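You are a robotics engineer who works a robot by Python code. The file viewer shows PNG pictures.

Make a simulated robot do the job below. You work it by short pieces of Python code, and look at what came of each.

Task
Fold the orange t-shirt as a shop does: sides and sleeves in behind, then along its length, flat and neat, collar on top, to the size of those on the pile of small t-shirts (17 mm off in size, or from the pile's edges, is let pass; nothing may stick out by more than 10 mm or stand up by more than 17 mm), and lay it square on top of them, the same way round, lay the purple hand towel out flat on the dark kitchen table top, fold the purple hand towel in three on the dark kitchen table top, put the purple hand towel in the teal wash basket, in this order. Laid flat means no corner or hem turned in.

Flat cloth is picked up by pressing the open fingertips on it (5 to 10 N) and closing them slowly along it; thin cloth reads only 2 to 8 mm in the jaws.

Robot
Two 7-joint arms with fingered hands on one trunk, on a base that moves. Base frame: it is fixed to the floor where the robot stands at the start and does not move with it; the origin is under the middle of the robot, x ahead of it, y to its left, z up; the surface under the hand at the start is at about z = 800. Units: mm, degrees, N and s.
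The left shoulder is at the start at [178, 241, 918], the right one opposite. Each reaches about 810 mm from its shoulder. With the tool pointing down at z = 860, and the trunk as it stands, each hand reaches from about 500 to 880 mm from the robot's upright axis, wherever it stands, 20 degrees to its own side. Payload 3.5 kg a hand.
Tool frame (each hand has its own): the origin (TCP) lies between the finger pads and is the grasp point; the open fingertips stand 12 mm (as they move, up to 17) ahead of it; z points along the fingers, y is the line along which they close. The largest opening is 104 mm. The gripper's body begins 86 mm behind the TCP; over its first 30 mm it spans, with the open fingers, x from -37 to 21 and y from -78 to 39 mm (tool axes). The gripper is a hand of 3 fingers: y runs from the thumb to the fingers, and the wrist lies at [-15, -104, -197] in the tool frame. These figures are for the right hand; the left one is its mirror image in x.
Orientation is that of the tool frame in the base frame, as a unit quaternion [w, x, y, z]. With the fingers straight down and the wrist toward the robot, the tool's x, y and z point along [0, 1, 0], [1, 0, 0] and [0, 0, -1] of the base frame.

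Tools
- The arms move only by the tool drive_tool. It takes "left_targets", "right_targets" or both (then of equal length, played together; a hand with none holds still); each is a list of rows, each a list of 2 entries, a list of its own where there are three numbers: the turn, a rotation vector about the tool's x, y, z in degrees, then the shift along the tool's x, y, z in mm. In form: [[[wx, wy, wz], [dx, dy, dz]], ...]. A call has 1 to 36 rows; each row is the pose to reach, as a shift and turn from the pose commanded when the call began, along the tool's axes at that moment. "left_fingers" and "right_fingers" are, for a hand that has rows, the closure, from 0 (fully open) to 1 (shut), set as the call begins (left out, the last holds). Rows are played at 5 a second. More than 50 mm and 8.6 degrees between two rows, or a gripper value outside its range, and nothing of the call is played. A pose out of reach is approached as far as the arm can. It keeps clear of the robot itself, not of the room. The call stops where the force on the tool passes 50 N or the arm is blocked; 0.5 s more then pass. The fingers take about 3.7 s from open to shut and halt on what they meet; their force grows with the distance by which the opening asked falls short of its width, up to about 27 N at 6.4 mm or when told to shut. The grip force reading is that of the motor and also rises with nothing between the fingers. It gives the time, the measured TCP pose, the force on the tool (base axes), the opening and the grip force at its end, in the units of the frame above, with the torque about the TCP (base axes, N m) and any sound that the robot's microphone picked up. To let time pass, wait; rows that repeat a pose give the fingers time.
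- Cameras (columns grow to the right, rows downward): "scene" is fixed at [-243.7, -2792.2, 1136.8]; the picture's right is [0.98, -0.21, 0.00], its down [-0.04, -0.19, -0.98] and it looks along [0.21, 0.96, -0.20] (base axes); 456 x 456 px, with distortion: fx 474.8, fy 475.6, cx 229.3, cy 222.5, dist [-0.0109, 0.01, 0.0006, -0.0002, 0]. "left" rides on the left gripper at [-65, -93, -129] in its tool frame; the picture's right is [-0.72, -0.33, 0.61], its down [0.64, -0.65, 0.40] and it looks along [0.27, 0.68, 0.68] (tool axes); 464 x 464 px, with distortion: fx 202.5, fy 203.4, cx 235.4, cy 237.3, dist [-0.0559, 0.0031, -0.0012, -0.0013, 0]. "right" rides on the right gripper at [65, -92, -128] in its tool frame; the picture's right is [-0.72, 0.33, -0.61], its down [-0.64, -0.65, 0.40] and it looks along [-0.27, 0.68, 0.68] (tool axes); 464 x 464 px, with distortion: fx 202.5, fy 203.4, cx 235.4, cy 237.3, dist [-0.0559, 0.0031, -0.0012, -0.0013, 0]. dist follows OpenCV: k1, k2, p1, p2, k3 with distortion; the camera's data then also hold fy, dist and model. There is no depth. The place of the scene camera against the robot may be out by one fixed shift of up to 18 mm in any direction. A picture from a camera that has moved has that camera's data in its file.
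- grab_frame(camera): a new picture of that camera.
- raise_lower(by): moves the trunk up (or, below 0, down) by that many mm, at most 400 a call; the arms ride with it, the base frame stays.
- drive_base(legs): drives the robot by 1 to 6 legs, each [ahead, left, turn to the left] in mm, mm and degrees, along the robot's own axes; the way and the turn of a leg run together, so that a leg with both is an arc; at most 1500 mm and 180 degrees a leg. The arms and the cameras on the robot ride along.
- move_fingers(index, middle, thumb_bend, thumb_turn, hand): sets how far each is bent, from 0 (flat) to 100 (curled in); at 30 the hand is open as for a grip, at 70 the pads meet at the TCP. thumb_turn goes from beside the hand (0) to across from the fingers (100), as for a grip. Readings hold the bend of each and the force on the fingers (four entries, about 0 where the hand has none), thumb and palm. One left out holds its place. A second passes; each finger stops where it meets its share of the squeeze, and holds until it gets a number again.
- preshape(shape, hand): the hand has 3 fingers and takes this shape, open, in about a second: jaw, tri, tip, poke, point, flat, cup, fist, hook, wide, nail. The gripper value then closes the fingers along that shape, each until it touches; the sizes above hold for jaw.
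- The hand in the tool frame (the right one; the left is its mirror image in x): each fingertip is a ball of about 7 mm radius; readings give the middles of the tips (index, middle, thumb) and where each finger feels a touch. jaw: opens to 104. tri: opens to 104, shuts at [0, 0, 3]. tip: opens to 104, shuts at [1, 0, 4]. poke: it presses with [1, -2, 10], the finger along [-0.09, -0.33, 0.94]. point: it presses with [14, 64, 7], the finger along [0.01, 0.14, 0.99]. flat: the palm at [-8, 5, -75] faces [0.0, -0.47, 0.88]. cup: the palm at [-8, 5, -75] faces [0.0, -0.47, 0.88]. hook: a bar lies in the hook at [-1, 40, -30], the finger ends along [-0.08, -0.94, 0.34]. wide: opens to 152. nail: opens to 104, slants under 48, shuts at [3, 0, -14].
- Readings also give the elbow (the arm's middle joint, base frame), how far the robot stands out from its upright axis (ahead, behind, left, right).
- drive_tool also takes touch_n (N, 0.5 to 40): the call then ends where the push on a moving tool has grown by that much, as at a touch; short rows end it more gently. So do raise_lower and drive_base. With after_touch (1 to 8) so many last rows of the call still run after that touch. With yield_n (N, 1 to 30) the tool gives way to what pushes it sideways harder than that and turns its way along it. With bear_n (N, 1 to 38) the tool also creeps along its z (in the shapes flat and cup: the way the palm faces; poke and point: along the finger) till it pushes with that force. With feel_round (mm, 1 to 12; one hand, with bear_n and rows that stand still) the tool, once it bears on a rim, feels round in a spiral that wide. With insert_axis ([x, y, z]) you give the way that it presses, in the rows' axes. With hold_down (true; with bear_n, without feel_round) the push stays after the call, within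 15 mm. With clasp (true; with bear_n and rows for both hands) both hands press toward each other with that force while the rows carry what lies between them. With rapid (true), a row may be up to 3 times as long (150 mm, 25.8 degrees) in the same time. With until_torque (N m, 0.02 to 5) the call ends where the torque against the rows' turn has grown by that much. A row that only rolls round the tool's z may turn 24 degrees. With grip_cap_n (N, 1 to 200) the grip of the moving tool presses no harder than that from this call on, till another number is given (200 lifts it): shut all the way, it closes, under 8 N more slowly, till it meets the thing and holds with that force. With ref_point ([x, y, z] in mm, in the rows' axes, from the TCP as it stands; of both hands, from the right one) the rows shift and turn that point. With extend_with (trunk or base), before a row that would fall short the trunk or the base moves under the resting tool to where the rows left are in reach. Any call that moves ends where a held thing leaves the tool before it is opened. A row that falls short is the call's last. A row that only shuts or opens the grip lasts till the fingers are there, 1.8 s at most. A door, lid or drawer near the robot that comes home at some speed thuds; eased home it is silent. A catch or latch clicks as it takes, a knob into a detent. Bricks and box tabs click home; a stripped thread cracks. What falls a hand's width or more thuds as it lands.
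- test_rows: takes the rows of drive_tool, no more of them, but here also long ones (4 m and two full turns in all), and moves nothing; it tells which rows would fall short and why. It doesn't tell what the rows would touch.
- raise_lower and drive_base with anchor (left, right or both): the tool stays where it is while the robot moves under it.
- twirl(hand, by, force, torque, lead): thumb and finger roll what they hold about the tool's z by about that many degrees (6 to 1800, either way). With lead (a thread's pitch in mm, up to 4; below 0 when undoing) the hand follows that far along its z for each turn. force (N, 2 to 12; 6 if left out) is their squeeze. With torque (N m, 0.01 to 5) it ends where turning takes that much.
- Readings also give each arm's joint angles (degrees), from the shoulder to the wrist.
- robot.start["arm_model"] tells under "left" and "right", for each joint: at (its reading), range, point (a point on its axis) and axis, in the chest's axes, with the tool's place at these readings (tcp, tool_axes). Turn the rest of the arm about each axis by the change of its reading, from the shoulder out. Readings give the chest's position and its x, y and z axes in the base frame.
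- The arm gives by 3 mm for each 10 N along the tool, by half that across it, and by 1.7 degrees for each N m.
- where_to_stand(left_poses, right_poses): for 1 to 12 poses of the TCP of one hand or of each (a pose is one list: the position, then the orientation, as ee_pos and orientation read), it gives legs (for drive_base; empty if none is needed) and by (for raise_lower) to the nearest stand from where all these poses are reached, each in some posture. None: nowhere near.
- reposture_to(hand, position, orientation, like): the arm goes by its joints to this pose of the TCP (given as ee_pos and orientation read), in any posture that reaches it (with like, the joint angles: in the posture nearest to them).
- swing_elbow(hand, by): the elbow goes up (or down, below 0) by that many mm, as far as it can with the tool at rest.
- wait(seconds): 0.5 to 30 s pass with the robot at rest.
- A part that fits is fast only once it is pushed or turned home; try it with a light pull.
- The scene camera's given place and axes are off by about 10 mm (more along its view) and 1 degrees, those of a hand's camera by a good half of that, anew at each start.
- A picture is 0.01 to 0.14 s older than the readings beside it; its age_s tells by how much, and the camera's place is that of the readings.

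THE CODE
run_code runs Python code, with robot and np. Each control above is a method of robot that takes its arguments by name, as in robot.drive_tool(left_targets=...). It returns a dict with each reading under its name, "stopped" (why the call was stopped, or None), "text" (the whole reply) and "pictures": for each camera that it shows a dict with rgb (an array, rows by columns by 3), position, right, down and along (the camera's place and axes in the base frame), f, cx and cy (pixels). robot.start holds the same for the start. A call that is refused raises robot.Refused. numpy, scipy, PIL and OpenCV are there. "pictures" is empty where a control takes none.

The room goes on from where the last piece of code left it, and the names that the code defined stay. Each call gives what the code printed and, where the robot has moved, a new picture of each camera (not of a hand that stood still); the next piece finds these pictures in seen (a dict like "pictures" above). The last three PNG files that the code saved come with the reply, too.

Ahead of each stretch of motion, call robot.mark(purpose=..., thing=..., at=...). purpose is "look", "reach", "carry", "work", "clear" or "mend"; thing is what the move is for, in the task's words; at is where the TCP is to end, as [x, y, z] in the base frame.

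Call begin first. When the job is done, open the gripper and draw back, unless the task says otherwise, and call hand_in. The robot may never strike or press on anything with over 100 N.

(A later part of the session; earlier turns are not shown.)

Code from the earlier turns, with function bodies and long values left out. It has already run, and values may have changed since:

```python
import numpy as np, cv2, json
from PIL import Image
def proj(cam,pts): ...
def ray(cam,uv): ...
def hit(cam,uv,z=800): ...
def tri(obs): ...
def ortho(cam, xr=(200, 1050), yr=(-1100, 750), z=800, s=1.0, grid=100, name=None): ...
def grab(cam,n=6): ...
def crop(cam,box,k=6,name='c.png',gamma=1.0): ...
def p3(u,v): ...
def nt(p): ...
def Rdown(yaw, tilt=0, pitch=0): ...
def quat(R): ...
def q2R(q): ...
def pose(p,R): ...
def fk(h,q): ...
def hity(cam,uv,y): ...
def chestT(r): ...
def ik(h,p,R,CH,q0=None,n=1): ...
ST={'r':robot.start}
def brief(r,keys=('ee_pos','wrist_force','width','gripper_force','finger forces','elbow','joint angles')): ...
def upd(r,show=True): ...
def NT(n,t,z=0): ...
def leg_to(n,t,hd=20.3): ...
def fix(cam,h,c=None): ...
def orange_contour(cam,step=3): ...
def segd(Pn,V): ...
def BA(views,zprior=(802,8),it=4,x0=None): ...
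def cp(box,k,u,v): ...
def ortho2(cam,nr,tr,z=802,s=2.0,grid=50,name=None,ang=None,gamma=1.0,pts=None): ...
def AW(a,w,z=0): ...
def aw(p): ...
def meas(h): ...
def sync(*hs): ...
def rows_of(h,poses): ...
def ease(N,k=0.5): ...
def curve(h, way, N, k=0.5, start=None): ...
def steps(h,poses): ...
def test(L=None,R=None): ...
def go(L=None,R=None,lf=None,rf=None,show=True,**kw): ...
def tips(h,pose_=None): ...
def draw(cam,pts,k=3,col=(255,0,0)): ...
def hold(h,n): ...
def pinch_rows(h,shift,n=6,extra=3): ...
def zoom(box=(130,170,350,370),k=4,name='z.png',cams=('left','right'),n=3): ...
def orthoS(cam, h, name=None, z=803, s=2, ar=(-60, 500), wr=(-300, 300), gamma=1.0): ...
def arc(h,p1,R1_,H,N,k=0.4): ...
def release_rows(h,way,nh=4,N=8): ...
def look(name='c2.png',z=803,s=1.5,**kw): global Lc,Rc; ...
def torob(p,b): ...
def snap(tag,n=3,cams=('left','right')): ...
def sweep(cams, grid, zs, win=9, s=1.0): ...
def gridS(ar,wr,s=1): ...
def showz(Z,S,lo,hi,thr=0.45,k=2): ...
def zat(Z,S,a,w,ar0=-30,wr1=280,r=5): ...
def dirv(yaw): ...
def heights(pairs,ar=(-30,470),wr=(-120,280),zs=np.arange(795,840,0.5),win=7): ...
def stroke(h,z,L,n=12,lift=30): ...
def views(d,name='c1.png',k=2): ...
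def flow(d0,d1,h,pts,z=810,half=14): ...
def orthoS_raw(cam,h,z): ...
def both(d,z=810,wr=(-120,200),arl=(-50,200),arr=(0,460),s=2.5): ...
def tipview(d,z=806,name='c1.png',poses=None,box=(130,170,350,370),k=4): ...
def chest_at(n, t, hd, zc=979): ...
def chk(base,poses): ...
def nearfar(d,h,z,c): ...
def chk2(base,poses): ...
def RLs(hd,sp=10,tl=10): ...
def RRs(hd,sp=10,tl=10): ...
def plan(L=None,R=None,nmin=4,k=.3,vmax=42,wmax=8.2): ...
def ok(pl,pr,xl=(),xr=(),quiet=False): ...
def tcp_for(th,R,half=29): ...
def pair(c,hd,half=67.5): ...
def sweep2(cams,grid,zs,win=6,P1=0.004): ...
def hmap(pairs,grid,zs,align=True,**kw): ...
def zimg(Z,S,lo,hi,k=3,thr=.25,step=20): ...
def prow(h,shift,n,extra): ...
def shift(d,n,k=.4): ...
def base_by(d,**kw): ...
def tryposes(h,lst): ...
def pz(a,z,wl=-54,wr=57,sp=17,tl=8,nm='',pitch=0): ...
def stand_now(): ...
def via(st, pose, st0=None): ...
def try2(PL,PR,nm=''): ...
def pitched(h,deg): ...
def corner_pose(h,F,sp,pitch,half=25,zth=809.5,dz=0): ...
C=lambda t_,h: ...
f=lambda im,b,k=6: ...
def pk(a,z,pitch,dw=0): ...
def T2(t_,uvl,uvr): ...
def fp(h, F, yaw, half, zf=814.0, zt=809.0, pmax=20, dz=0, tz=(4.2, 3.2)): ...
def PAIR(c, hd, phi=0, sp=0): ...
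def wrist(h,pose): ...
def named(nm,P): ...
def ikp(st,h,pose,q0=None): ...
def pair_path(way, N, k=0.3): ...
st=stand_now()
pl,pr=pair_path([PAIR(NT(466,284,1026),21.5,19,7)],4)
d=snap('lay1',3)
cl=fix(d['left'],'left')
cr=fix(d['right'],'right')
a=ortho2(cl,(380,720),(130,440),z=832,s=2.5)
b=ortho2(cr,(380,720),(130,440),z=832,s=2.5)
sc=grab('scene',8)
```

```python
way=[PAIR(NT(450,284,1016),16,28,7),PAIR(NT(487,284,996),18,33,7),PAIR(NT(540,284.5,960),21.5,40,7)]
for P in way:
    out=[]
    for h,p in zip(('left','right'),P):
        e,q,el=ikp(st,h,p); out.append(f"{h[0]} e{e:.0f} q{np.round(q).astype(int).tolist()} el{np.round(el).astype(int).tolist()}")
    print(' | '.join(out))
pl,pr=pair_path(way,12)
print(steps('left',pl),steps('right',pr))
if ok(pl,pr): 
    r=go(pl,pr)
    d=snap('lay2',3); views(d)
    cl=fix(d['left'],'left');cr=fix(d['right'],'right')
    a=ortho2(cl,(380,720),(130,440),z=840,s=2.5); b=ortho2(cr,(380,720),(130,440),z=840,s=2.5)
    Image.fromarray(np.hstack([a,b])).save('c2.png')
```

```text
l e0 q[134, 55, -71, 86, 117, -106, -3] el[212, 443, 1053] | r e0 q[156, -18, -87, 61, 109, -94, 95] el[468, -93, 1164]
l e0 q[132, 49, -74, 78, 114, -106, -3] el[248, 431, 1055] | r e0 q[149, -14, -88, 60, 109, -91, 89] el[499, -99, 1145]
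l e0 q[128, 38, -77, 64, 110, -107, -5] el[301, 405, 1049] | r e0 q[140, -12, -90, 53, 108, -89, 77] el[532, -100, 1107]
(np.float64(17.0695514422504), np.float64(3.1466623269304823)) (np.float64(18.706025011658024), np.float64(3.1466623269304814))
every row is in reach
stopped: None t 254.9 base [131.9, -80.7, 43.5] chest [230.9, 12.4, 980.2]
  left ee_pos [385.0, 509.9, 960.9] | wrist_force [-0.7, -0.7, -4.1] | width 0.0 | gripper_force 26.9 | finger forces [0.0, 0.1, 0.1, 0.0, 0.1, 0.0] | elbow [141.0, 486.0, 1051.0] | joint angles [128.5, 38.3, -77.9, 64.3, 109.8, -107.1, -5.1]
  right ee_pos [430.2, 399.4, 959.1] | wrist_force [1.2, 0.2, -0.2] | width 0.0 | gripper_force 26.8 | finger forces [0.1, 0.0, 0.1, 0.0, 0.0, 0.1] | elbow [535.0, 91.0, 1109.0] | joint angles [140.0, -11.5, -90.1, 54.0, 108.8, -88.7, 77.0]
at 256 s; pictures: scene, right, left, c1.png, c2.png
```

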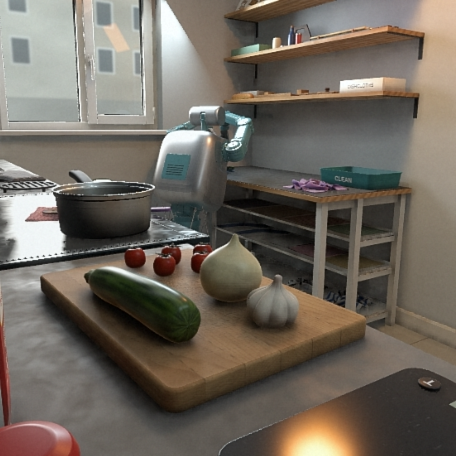

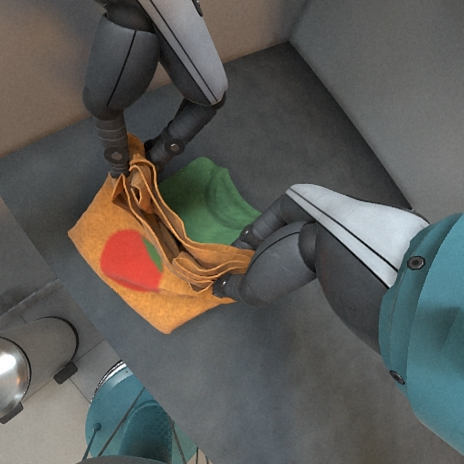

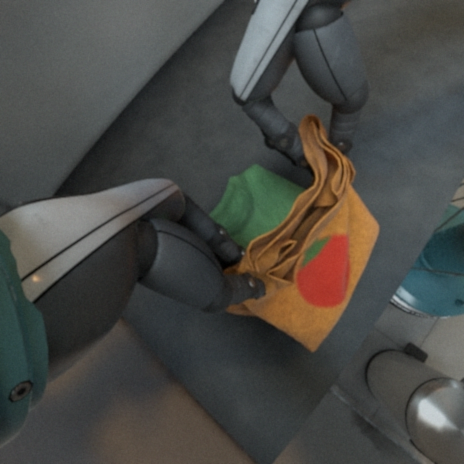

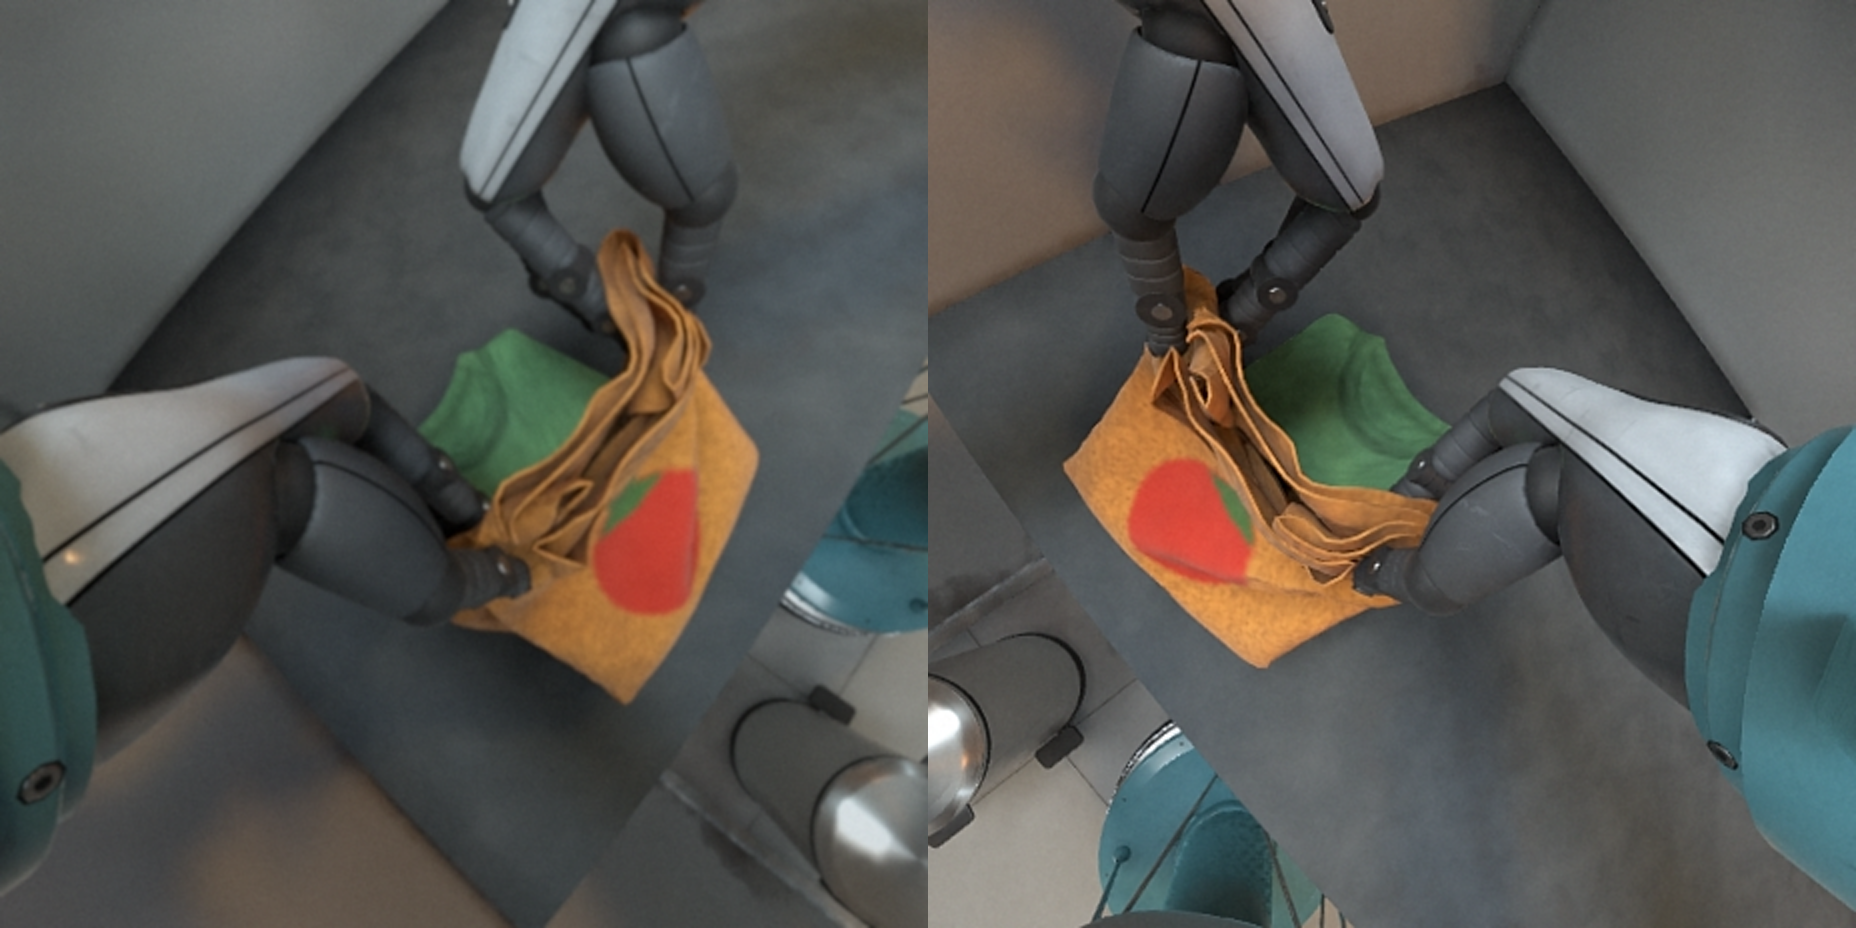

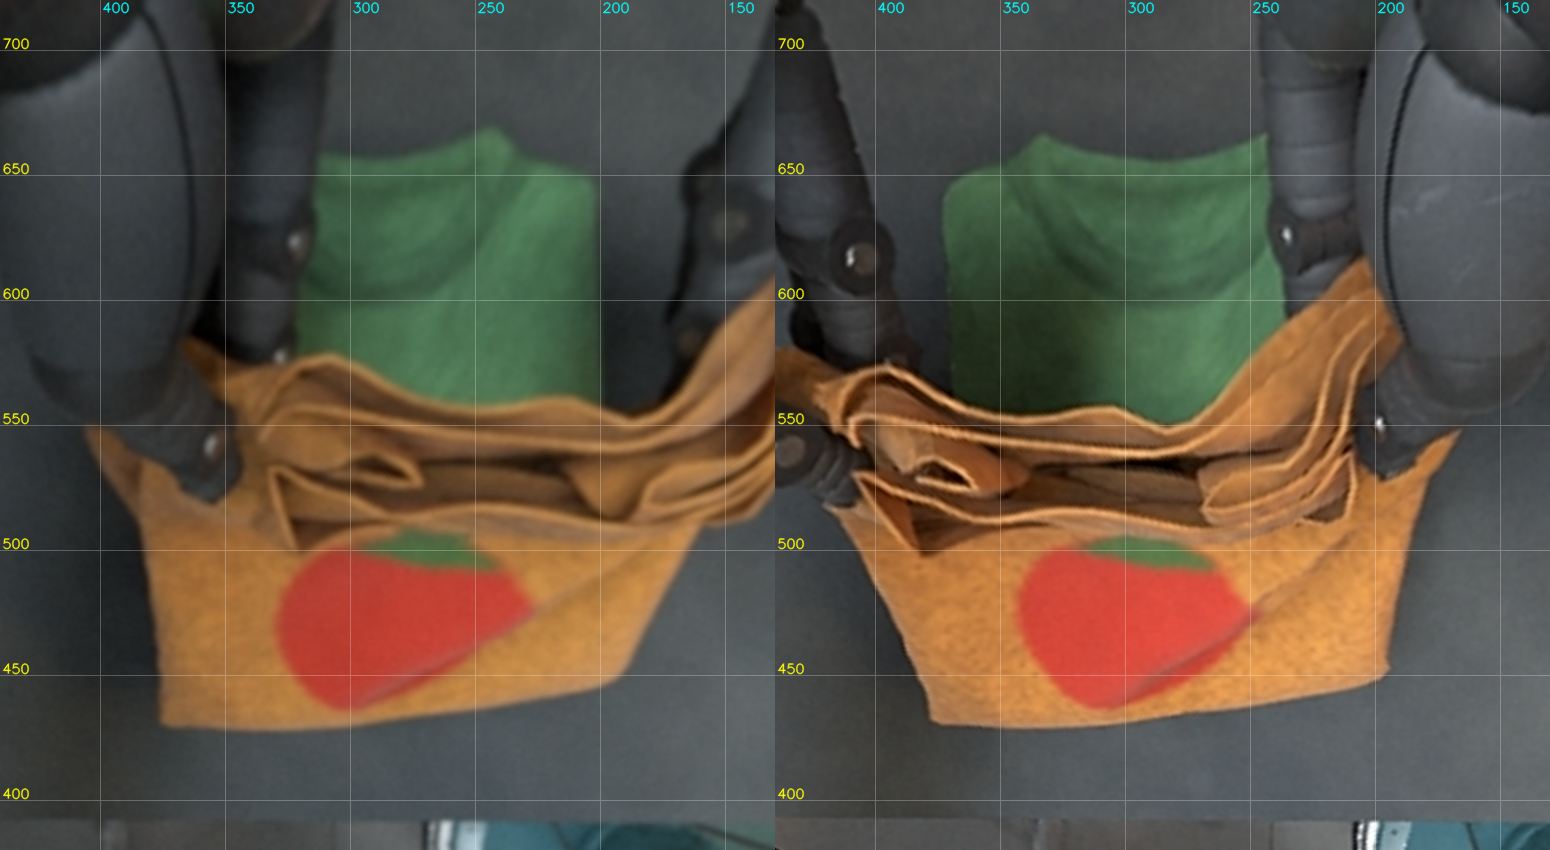

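```python
way=[PAIR(NT(588,284,908),21.5,45,7),PAIR(NT(608,284.5,874),21.5,47,7)]
for P in way:
    out=[]
    for h,p in zip(('left','right'),P):
        e,q,el=ikp(st,h,p); out.append(f"{h[0]} e{e:.0f} q{np.round(q).astype(int).tolist()} el{np.round(el).astype(int).tolist()}")
    print(' | '.join(out))
pl,pr=pair_path(way,8)
print(steps('left',pl),steps('right',pr))
def look2(tag,z=850,nr=(380,720),tr=(130,440)):
    global d,cl,cr
    d=snap(tag,3); views(d)
    cl=fix(d['left'],'left');cr=fix(d['right'],'right')
    a=ortho2(cl,nr,tr,z=z,s=2.5); b=ortho2(cr,nr,tr,z=z,s=2.5)
    Image.fromarray(np.hstack([a,b])).save('c2.png')
if ok(pl,pr): 
    r=go(pl,pr); look2('lay3',z=850)
    print(nt(meas('left')[0]),nt(meas('right')[0]))
```

```text
l e0 q[124, 25, -82, 43, 106, -107, -15] el[356, 364, 1036] | r e0 q[132, -11, -92, 45, 108, -87, 68] el[549, -95, 1069]
l e0 q[122, 17, -84, 29, 104, -106, -22] el[385, 332, 1024] | r e0 q[127, -12, -93, 40, 107, -85, 63] el[553, -89, 1045]
(np.float64(15.90554039297626), np.float64(1.1284252644975399)) (np.float64(15.909947693456699), np.float64(1.1284252644975457))
every row is in reach
stopped: None t 261.2 base [131.9, -80.7, 43.5] chest [231.0, 12.2, 980.2]
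  left ee_pos [449.7, 533.4, 875.0] | wrist_force [-0.6, -0.3, -4.1] | width 0.0 | gripper_force 27.3 | finger forces [0.0, 0.0, 0.0, 0.0, 0.0, 0.0] | elbow [245.0, 448.0, 1023.0] | joint angles [121.0, 17.8, -81.8, 29.9, 102.3, -106.2, -22.0]
  right ee_pos [494.1, 423.0, 873.2] | wrist_force [0.8, 0.6, 0.9] | width 0.0 | gripper_force 26.6 | finger forces [0.0, 0.1, 0.0, 0.0, 0.0, 0.1] | elbow [552.0, 109.0, 1044.0] | joint angles [126.4, -11.8, -91.8, 40.9, 105.5, -85.5, 64.0]
[606.8 344.3 875. ] [610.2 225.3 873.2]
at 262 s; pictures: scene, right, left, c1.png, c2.png
```

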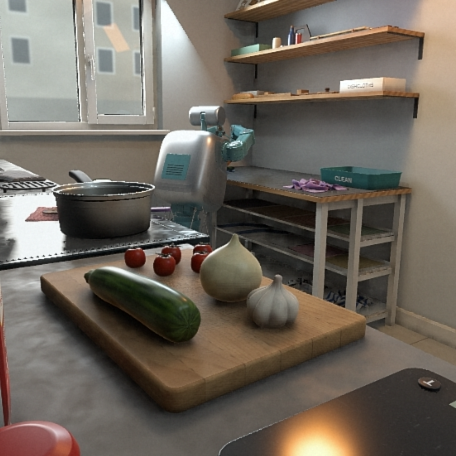

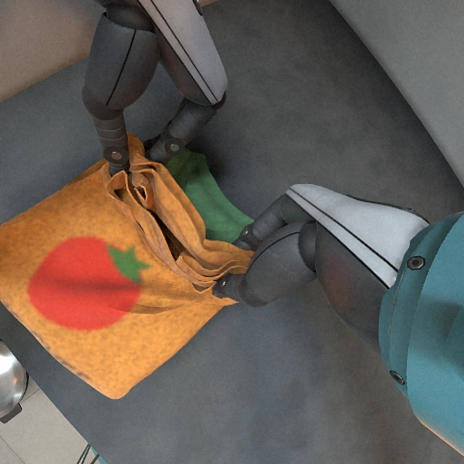

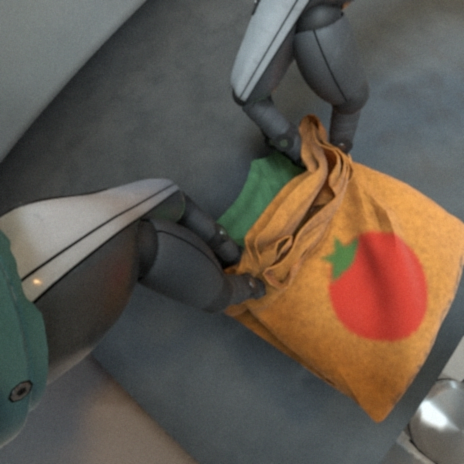

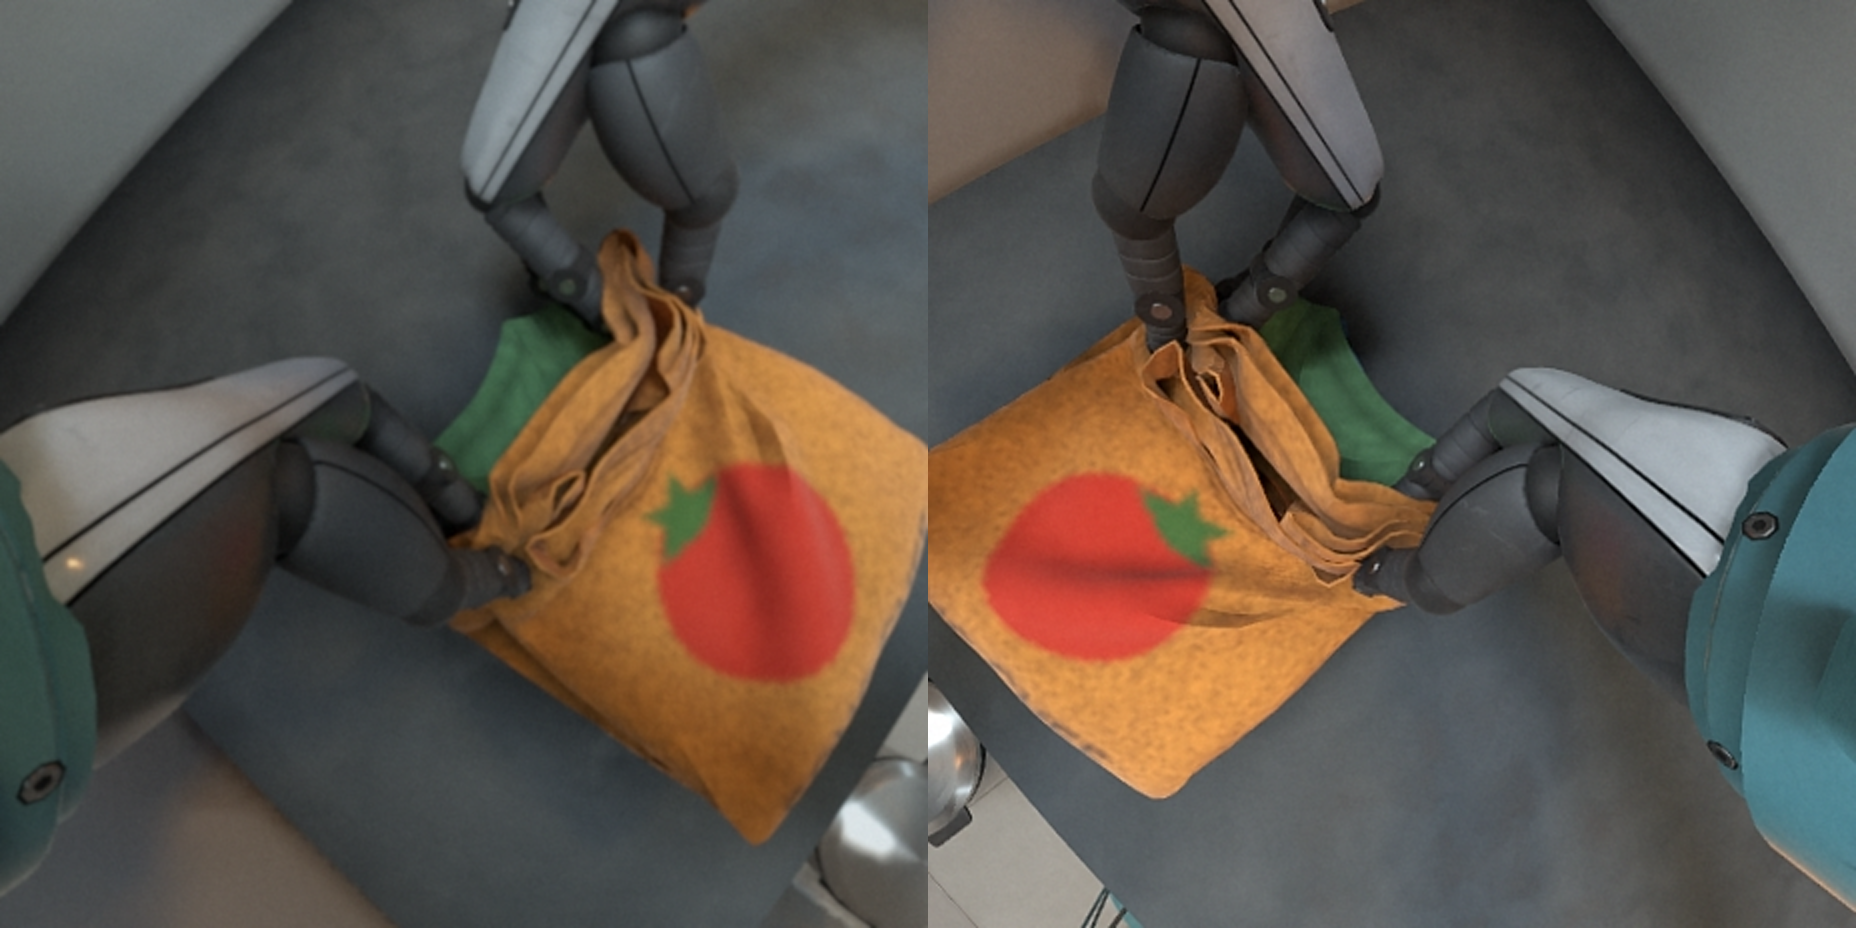

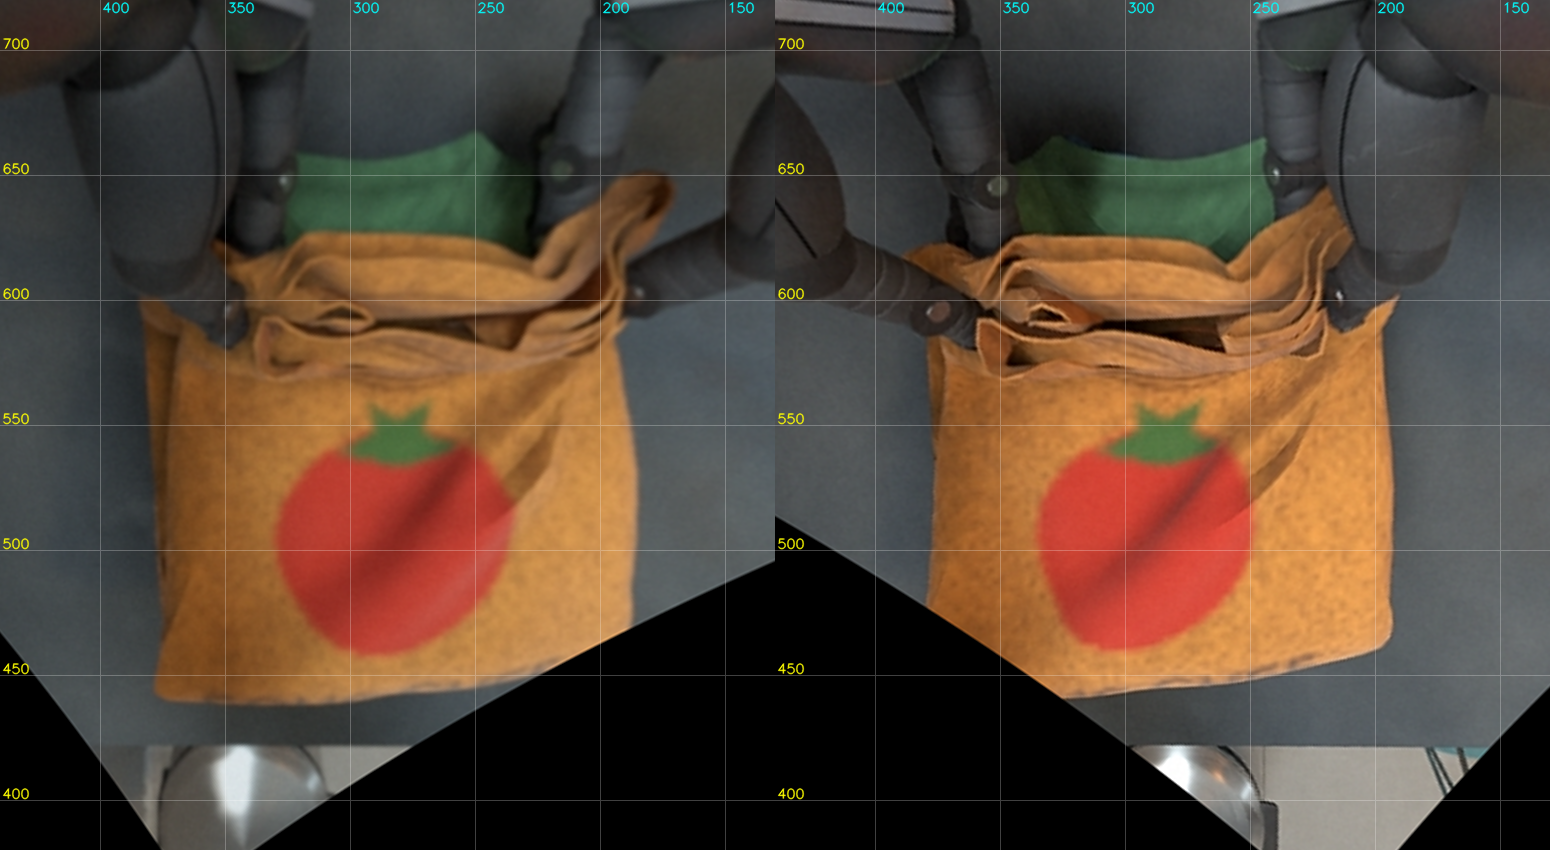

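```python
def gridT(nr,tr,s=1.0):
    xs=np.arange(nr[1],nr[0],-1/s); ys=np.arange(tr[1],tr[0],-1/s); Y,X=np.meshgrid(ys,xs)
    return X[...,None]*NT(1,0)+Y[...,None]*NT(0,1)
G=gridT((420,690),(170,400))
Z,S=hmap([(d,'left'),(d,'right')],G,np.arange(815,905,1.5))
Image.fromarray(zimg(Z,S,825,890,k=4,step=15)).save('c1.png')
print(nt(cl['position']),nt(cr['position']))
print(nt(tips('left')),nt(tips('right')))
```

```text
shift 0; [ 597.   335.5 1040.5] [ 598.4  249.3 1048.5]
[[604.  337.5 872.9]
 [607.1 355.2 868. ]
 [591.9 346.2 880.1]] [[606.5 230.9 872.9]
 [611.4 219.5 867.3]
 [597.3 218.2 878.4]]
at 262 s; pictures: c1.png
```

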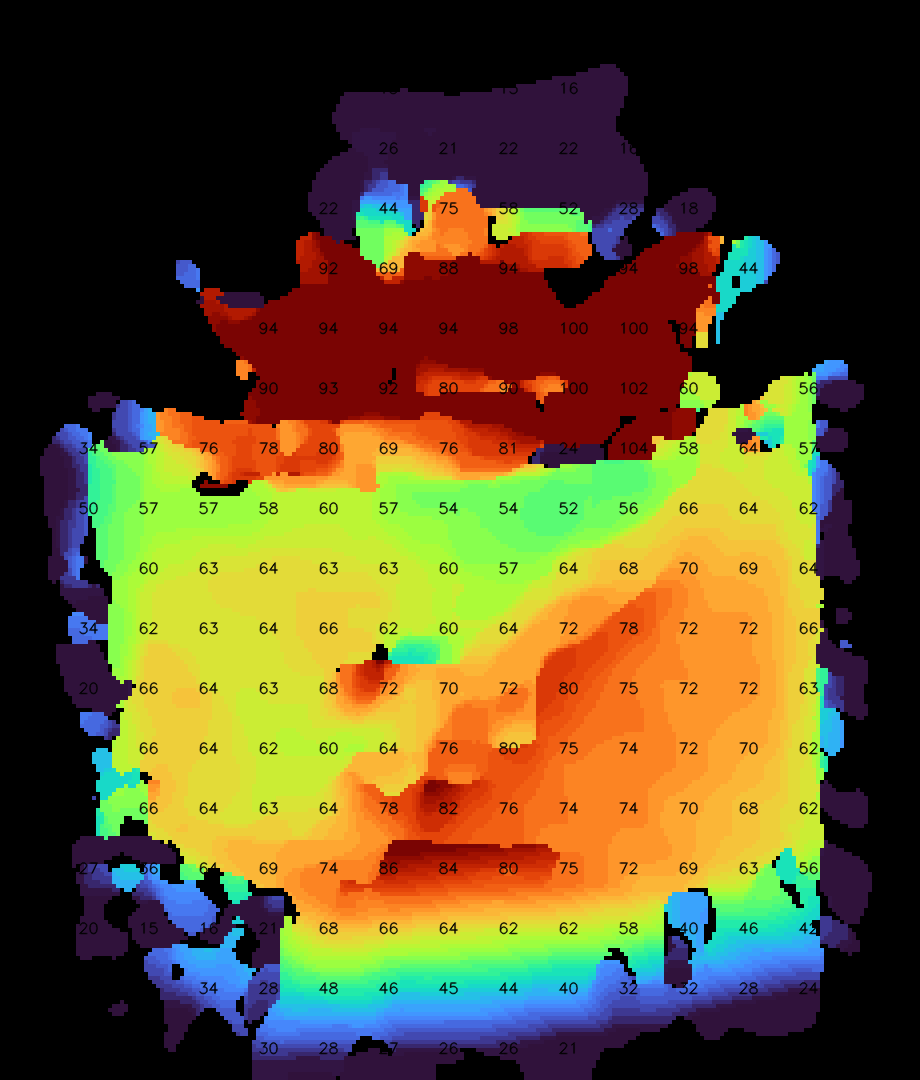

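```python
way=[PAIR(NT(618,285.5,872),18.5,47,8)]
pl,pr=pair_path(way,3)
if ok(pl,pr): 
    r=go(pl,pr); look2('lay4',z=850)
    print(nt(meas('left')[0]),nt(meas('right')[0]))
    Z,S=hmap([(d,'left'),(d,'right')],G,np.arange(815,905,1.5))
    Image.fromarray(zimg(Z,S,825,890,k=4,step=15)).save('c3.png')
```

```text
left hand would fall short: row 3 (row 3: the arm is stretched; short by 5.0 mm and 1.0 degrees; the last pose is in reach with the trunk moved by -50.0 mm; with extend_with the robot looks for a place from which the rows are in reach)
at 262 s; pictures: scene
```

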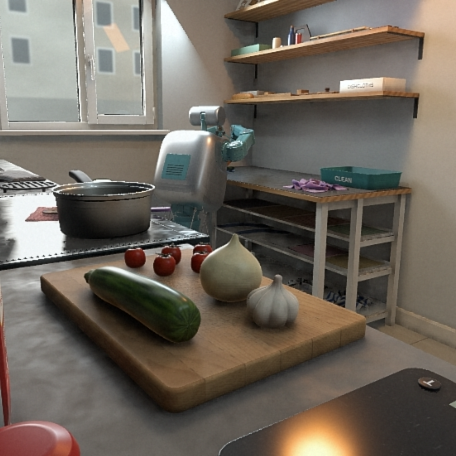

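```python
way=[PAIR(NT(617.5,285.5,872),18.5,43,8)]
pl,pr=pair_path(way,3)
if ok(pl,pr): 
    r=go(pl,pr); look2('lay4',z=850)
    print(nt(meas('left')[0]),nt(meas('right')[0]))
    Z,S=hmap([(d,'left'),(d,'right')],G,np.arange(815,905,1.5))
    Image.fromarray(zimg(Z,S,825,890,k=4,step=15)).save('c3.png')
```

```text
every row is in reach
stopped: None t 262.6 base [131.9, -80.7, 43.5] chest [231.1, 12.2, 980.2]
  left ee_pos [460.8, 539.0, 873.3] | wrist_force [-0.8, -0.2, -3.8] | width 0.0 | gripper_force 27.3 | finger forces [0.0, 0.1, 0.1, 0.0, 0.0, 0.0] | elbow [253.0, 442.0, 1024.0] | joint angles [121.0, 16.1, -81.0, 26.5, 101.8, -104.2, -27.5]
  right ee_pos [500.0, 426.0, 871.8] | wrist_force [0.7, 0.2, 1.1] | width 0.0 | gripper_force 27.2 | finger forces [0.0, 0.0, 0.0, 0.1, 0.0, 0.1] | elbow [557.0, 103.0, 1053.0] | joint angles [128.4, -10.4, -95.4, 45.7, 105.2, -82.4, 69.2]
[619.2 345.7 873.3] [616.7 226.1 871.8]
shift 0;
at 263 s; pictures: scene, right, left, c1.png, c2.png, c3.png
```

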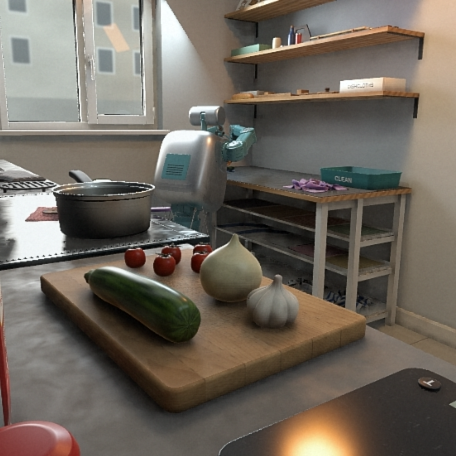

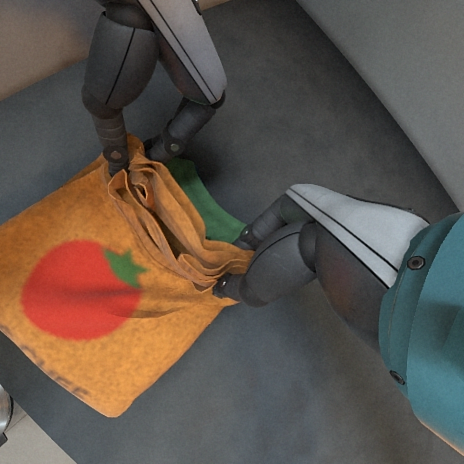

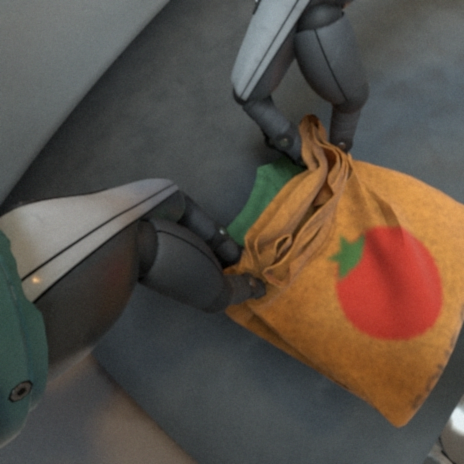

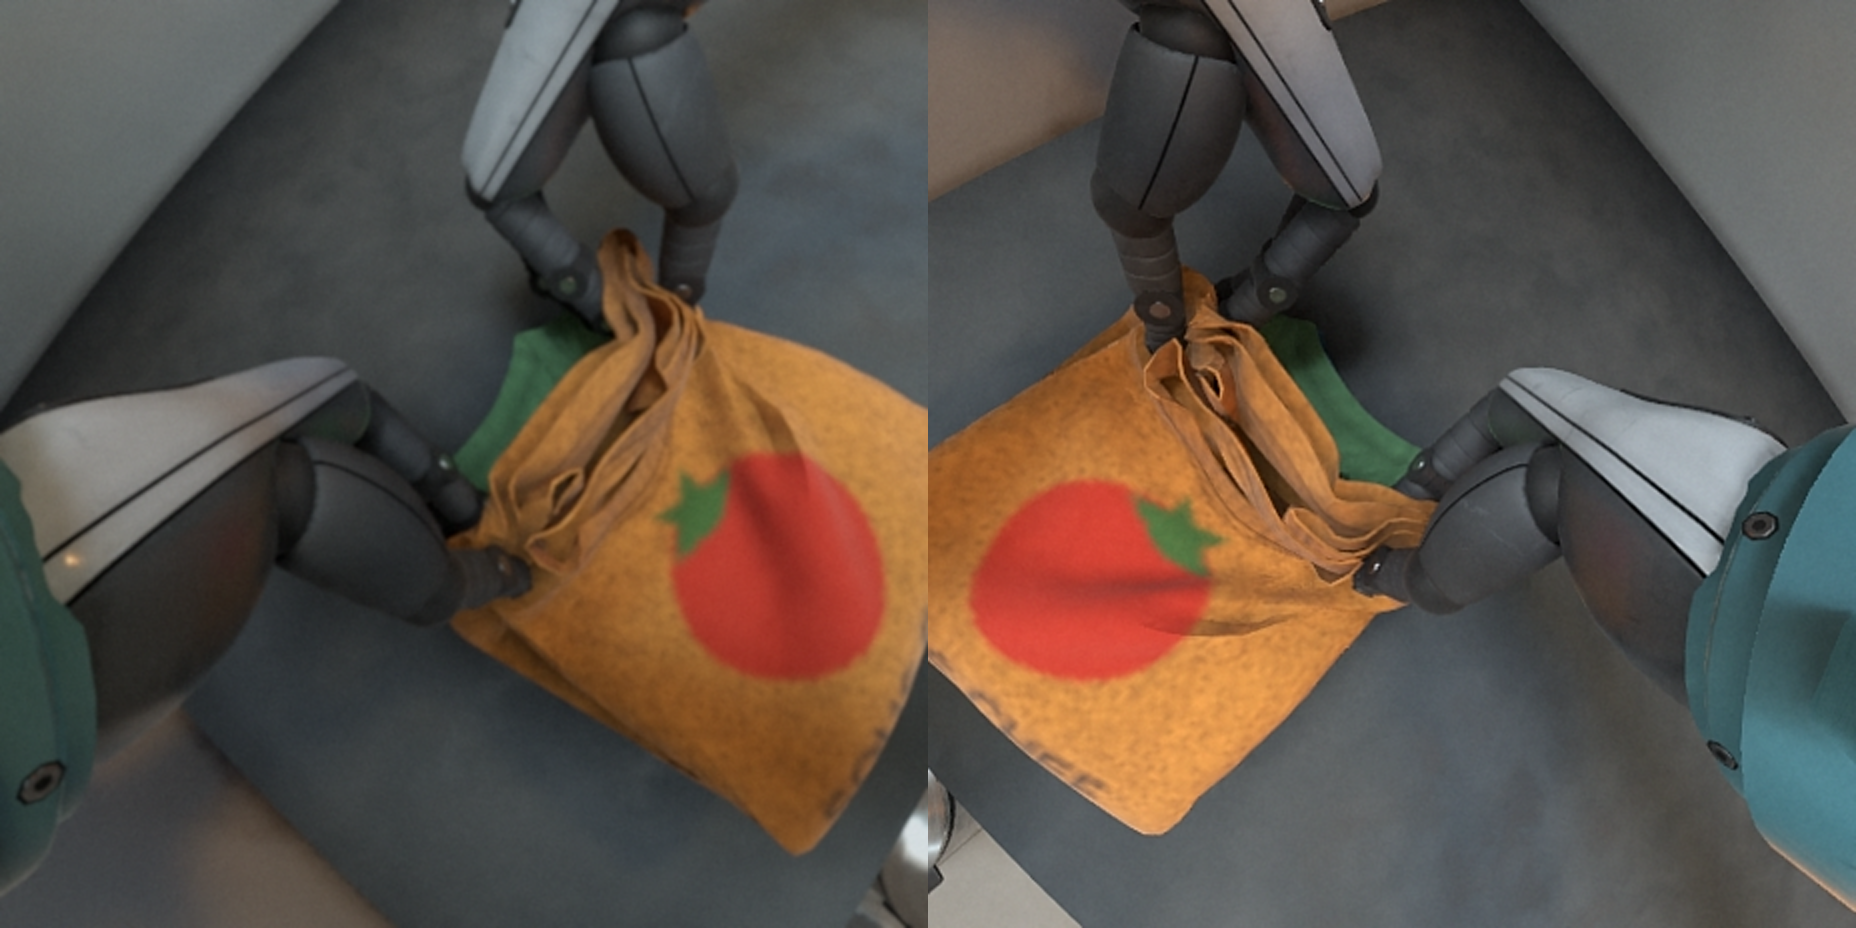

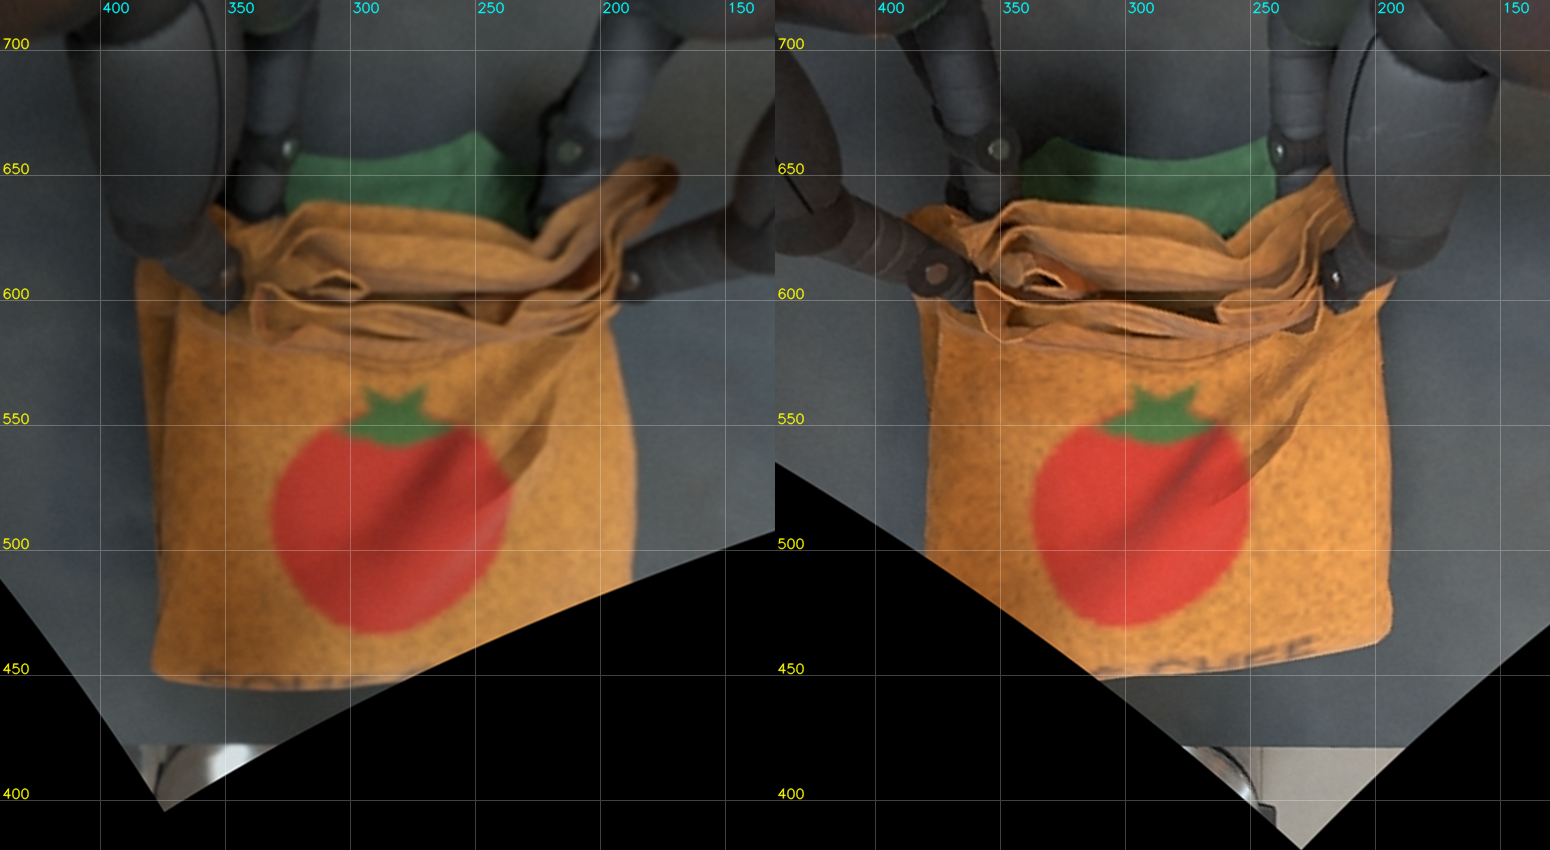

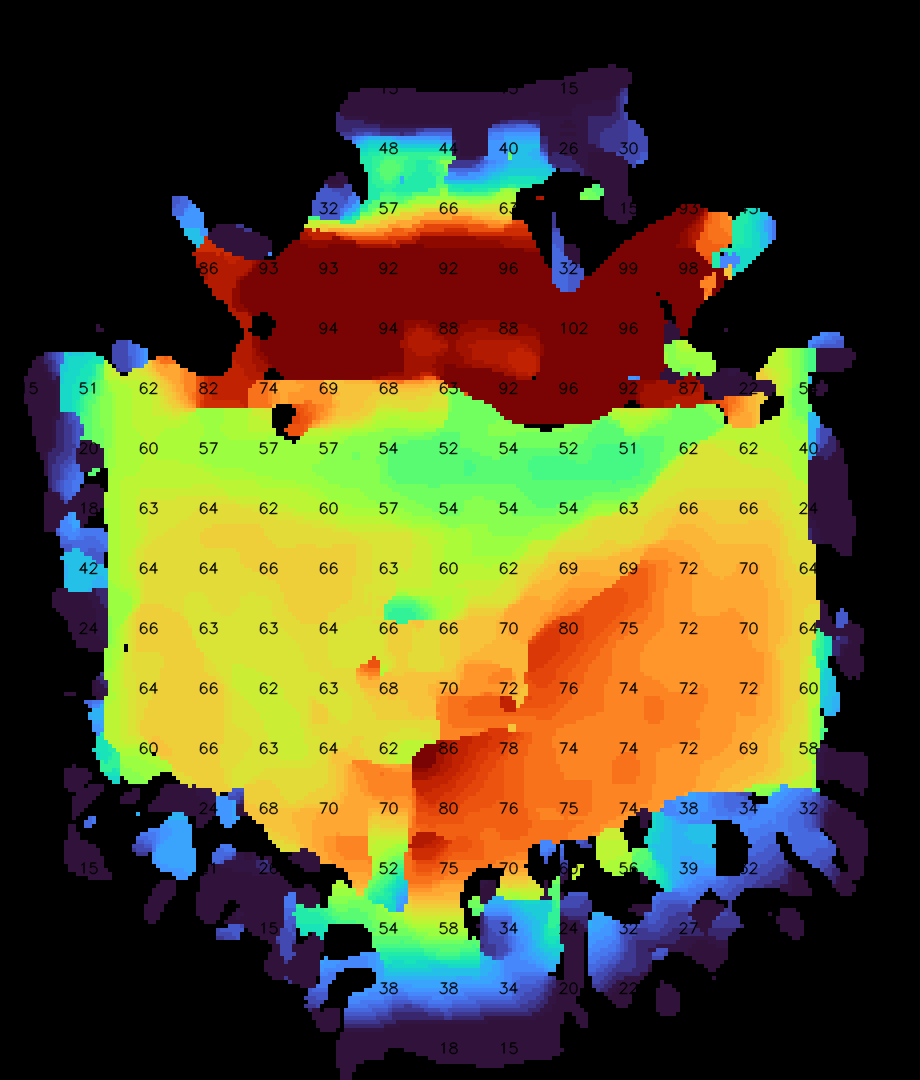

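```python
robot.mark(purpose='clear',thing='orange t-shirt',at=NT(688,287,860).tolist())
way=[PAIR(NT(640,286,865),20,35,4),PAIR(NT(665,286.5,860),21,27,2),PAIR(NT(690,287,859),21.5,20,2)]
for P in way:
    out=[]
    for h,p in zip(('left','right'),P):
        e,q,el=ikp(st,h,p); out.append(f"{h[0]} e{e:.0f} q{np.round(q).astype(int).tolist()} el{np.round(el).astype(int).tolist()} wr{np.round(nt(wrist(h,p))).astype(int).tolist()}")
        out.append(str(np.round(nt(p[0]+np.array([[6,21,4],[-11,21,4],[0,-22,3]])*[(-1 if h=='left' else 1),1,1]@p[1].T)).astype(int).tolist()))
    print(' | '.join(out))
pl,pr=pair_path(way,10)
pl=hold('left',3)+pl; pr=hold('right',3)+pr
if ok(pl,pr): 
    r=go(pl,pr,lf=0.72,rf=0.72); look2('lay5',z=850)
    print(nt(meas('left')[0]),nt(meas('right')[0]))
    Z,S=hmap([(d,'left'),(d,'right')],G,np.arange(815,905,1.5))
    Image.fromarray(zimg(Z,S,825,890,k=4,step=15)).save('c3.png')
```

```text
l e0 q[119, 22, -79, 38, 102, -95, -23] el[372, 353, 1014] wr[637, 414, 1078] | [[654, 330, 856], [659, 345, 852], [620, 353, 871]] | r e0 q[129, -11, -98, 46, 100, -79, 68] el[554, -95, 1054] wr[631, 173, 1081] | [[656, 240, 854], [660, 223, 851], [620, 222, 870]]
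l e0 q[117, 25, -77, 44, 101, -87, -21] el[362, 365, 1005] wr[630, 413, 1070] | [[679, 330, 853], [685, 345, 850], [643, 352, 863]] | r e0 q[130, -11, -102, 48, 95, -75, 68] el[554, -95, 1056] wr[628, 174, 1073] | [[683, 242, 851], [688, 225, 849], [645, 223, 862]]
l e0 q[116, 26, -75, 46, 100, -80, -22] el[360, 368, 999] wr[629, 413, 1063] | [[704, 330, 854], [711, 346, 851], [667, 352, 859]] | r e0 q[131, -11, -105, 48, 91, -72, 68] el[554, -96, 1057] wr[629, 174, 1065] | [[710, 242, 853], [715, 226, 851], [671, 223, 859]]
every row is in reach
stopped: None t 266.9 base [131.9, -80.7, 43.5] chest [230.9, 12.2, 980.5]
  left ee_pos [525.6, 562.0, 859.5] | wrist_force [0.1, -0.1, -0.7] | width 27.6 | gripper_force 0.0 | finger forces [0.0, 0.0, 0.1, 0.1, 0.0, 0.0] | elbow [210.0, 471.0, 1004.0] | joint angles [116.8, 25.9, -78.0, 45.9, 102.1, -78.8, -22.6]
  right ee_pos [569.4, 456.3, 858.9] | wrist_force [0.1, -0.1, 0.3] | width 30.8 | gripper_force 0.0 | finger forces [0.0, 0.1, 0.1, 0.0, 0.0, 0.0] | elbow [561.0, 105.0, 1040.0] | joint angles [125.6, -10.0, -94.4, 48.8, 79.9, -76.9, 68.3]
[687.9 344.7 859.5] [692.3 230.4 858.9]
shift -1;
at 267 s; pictures: scene, right, left, c1.png, c2.png, c3.png
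```

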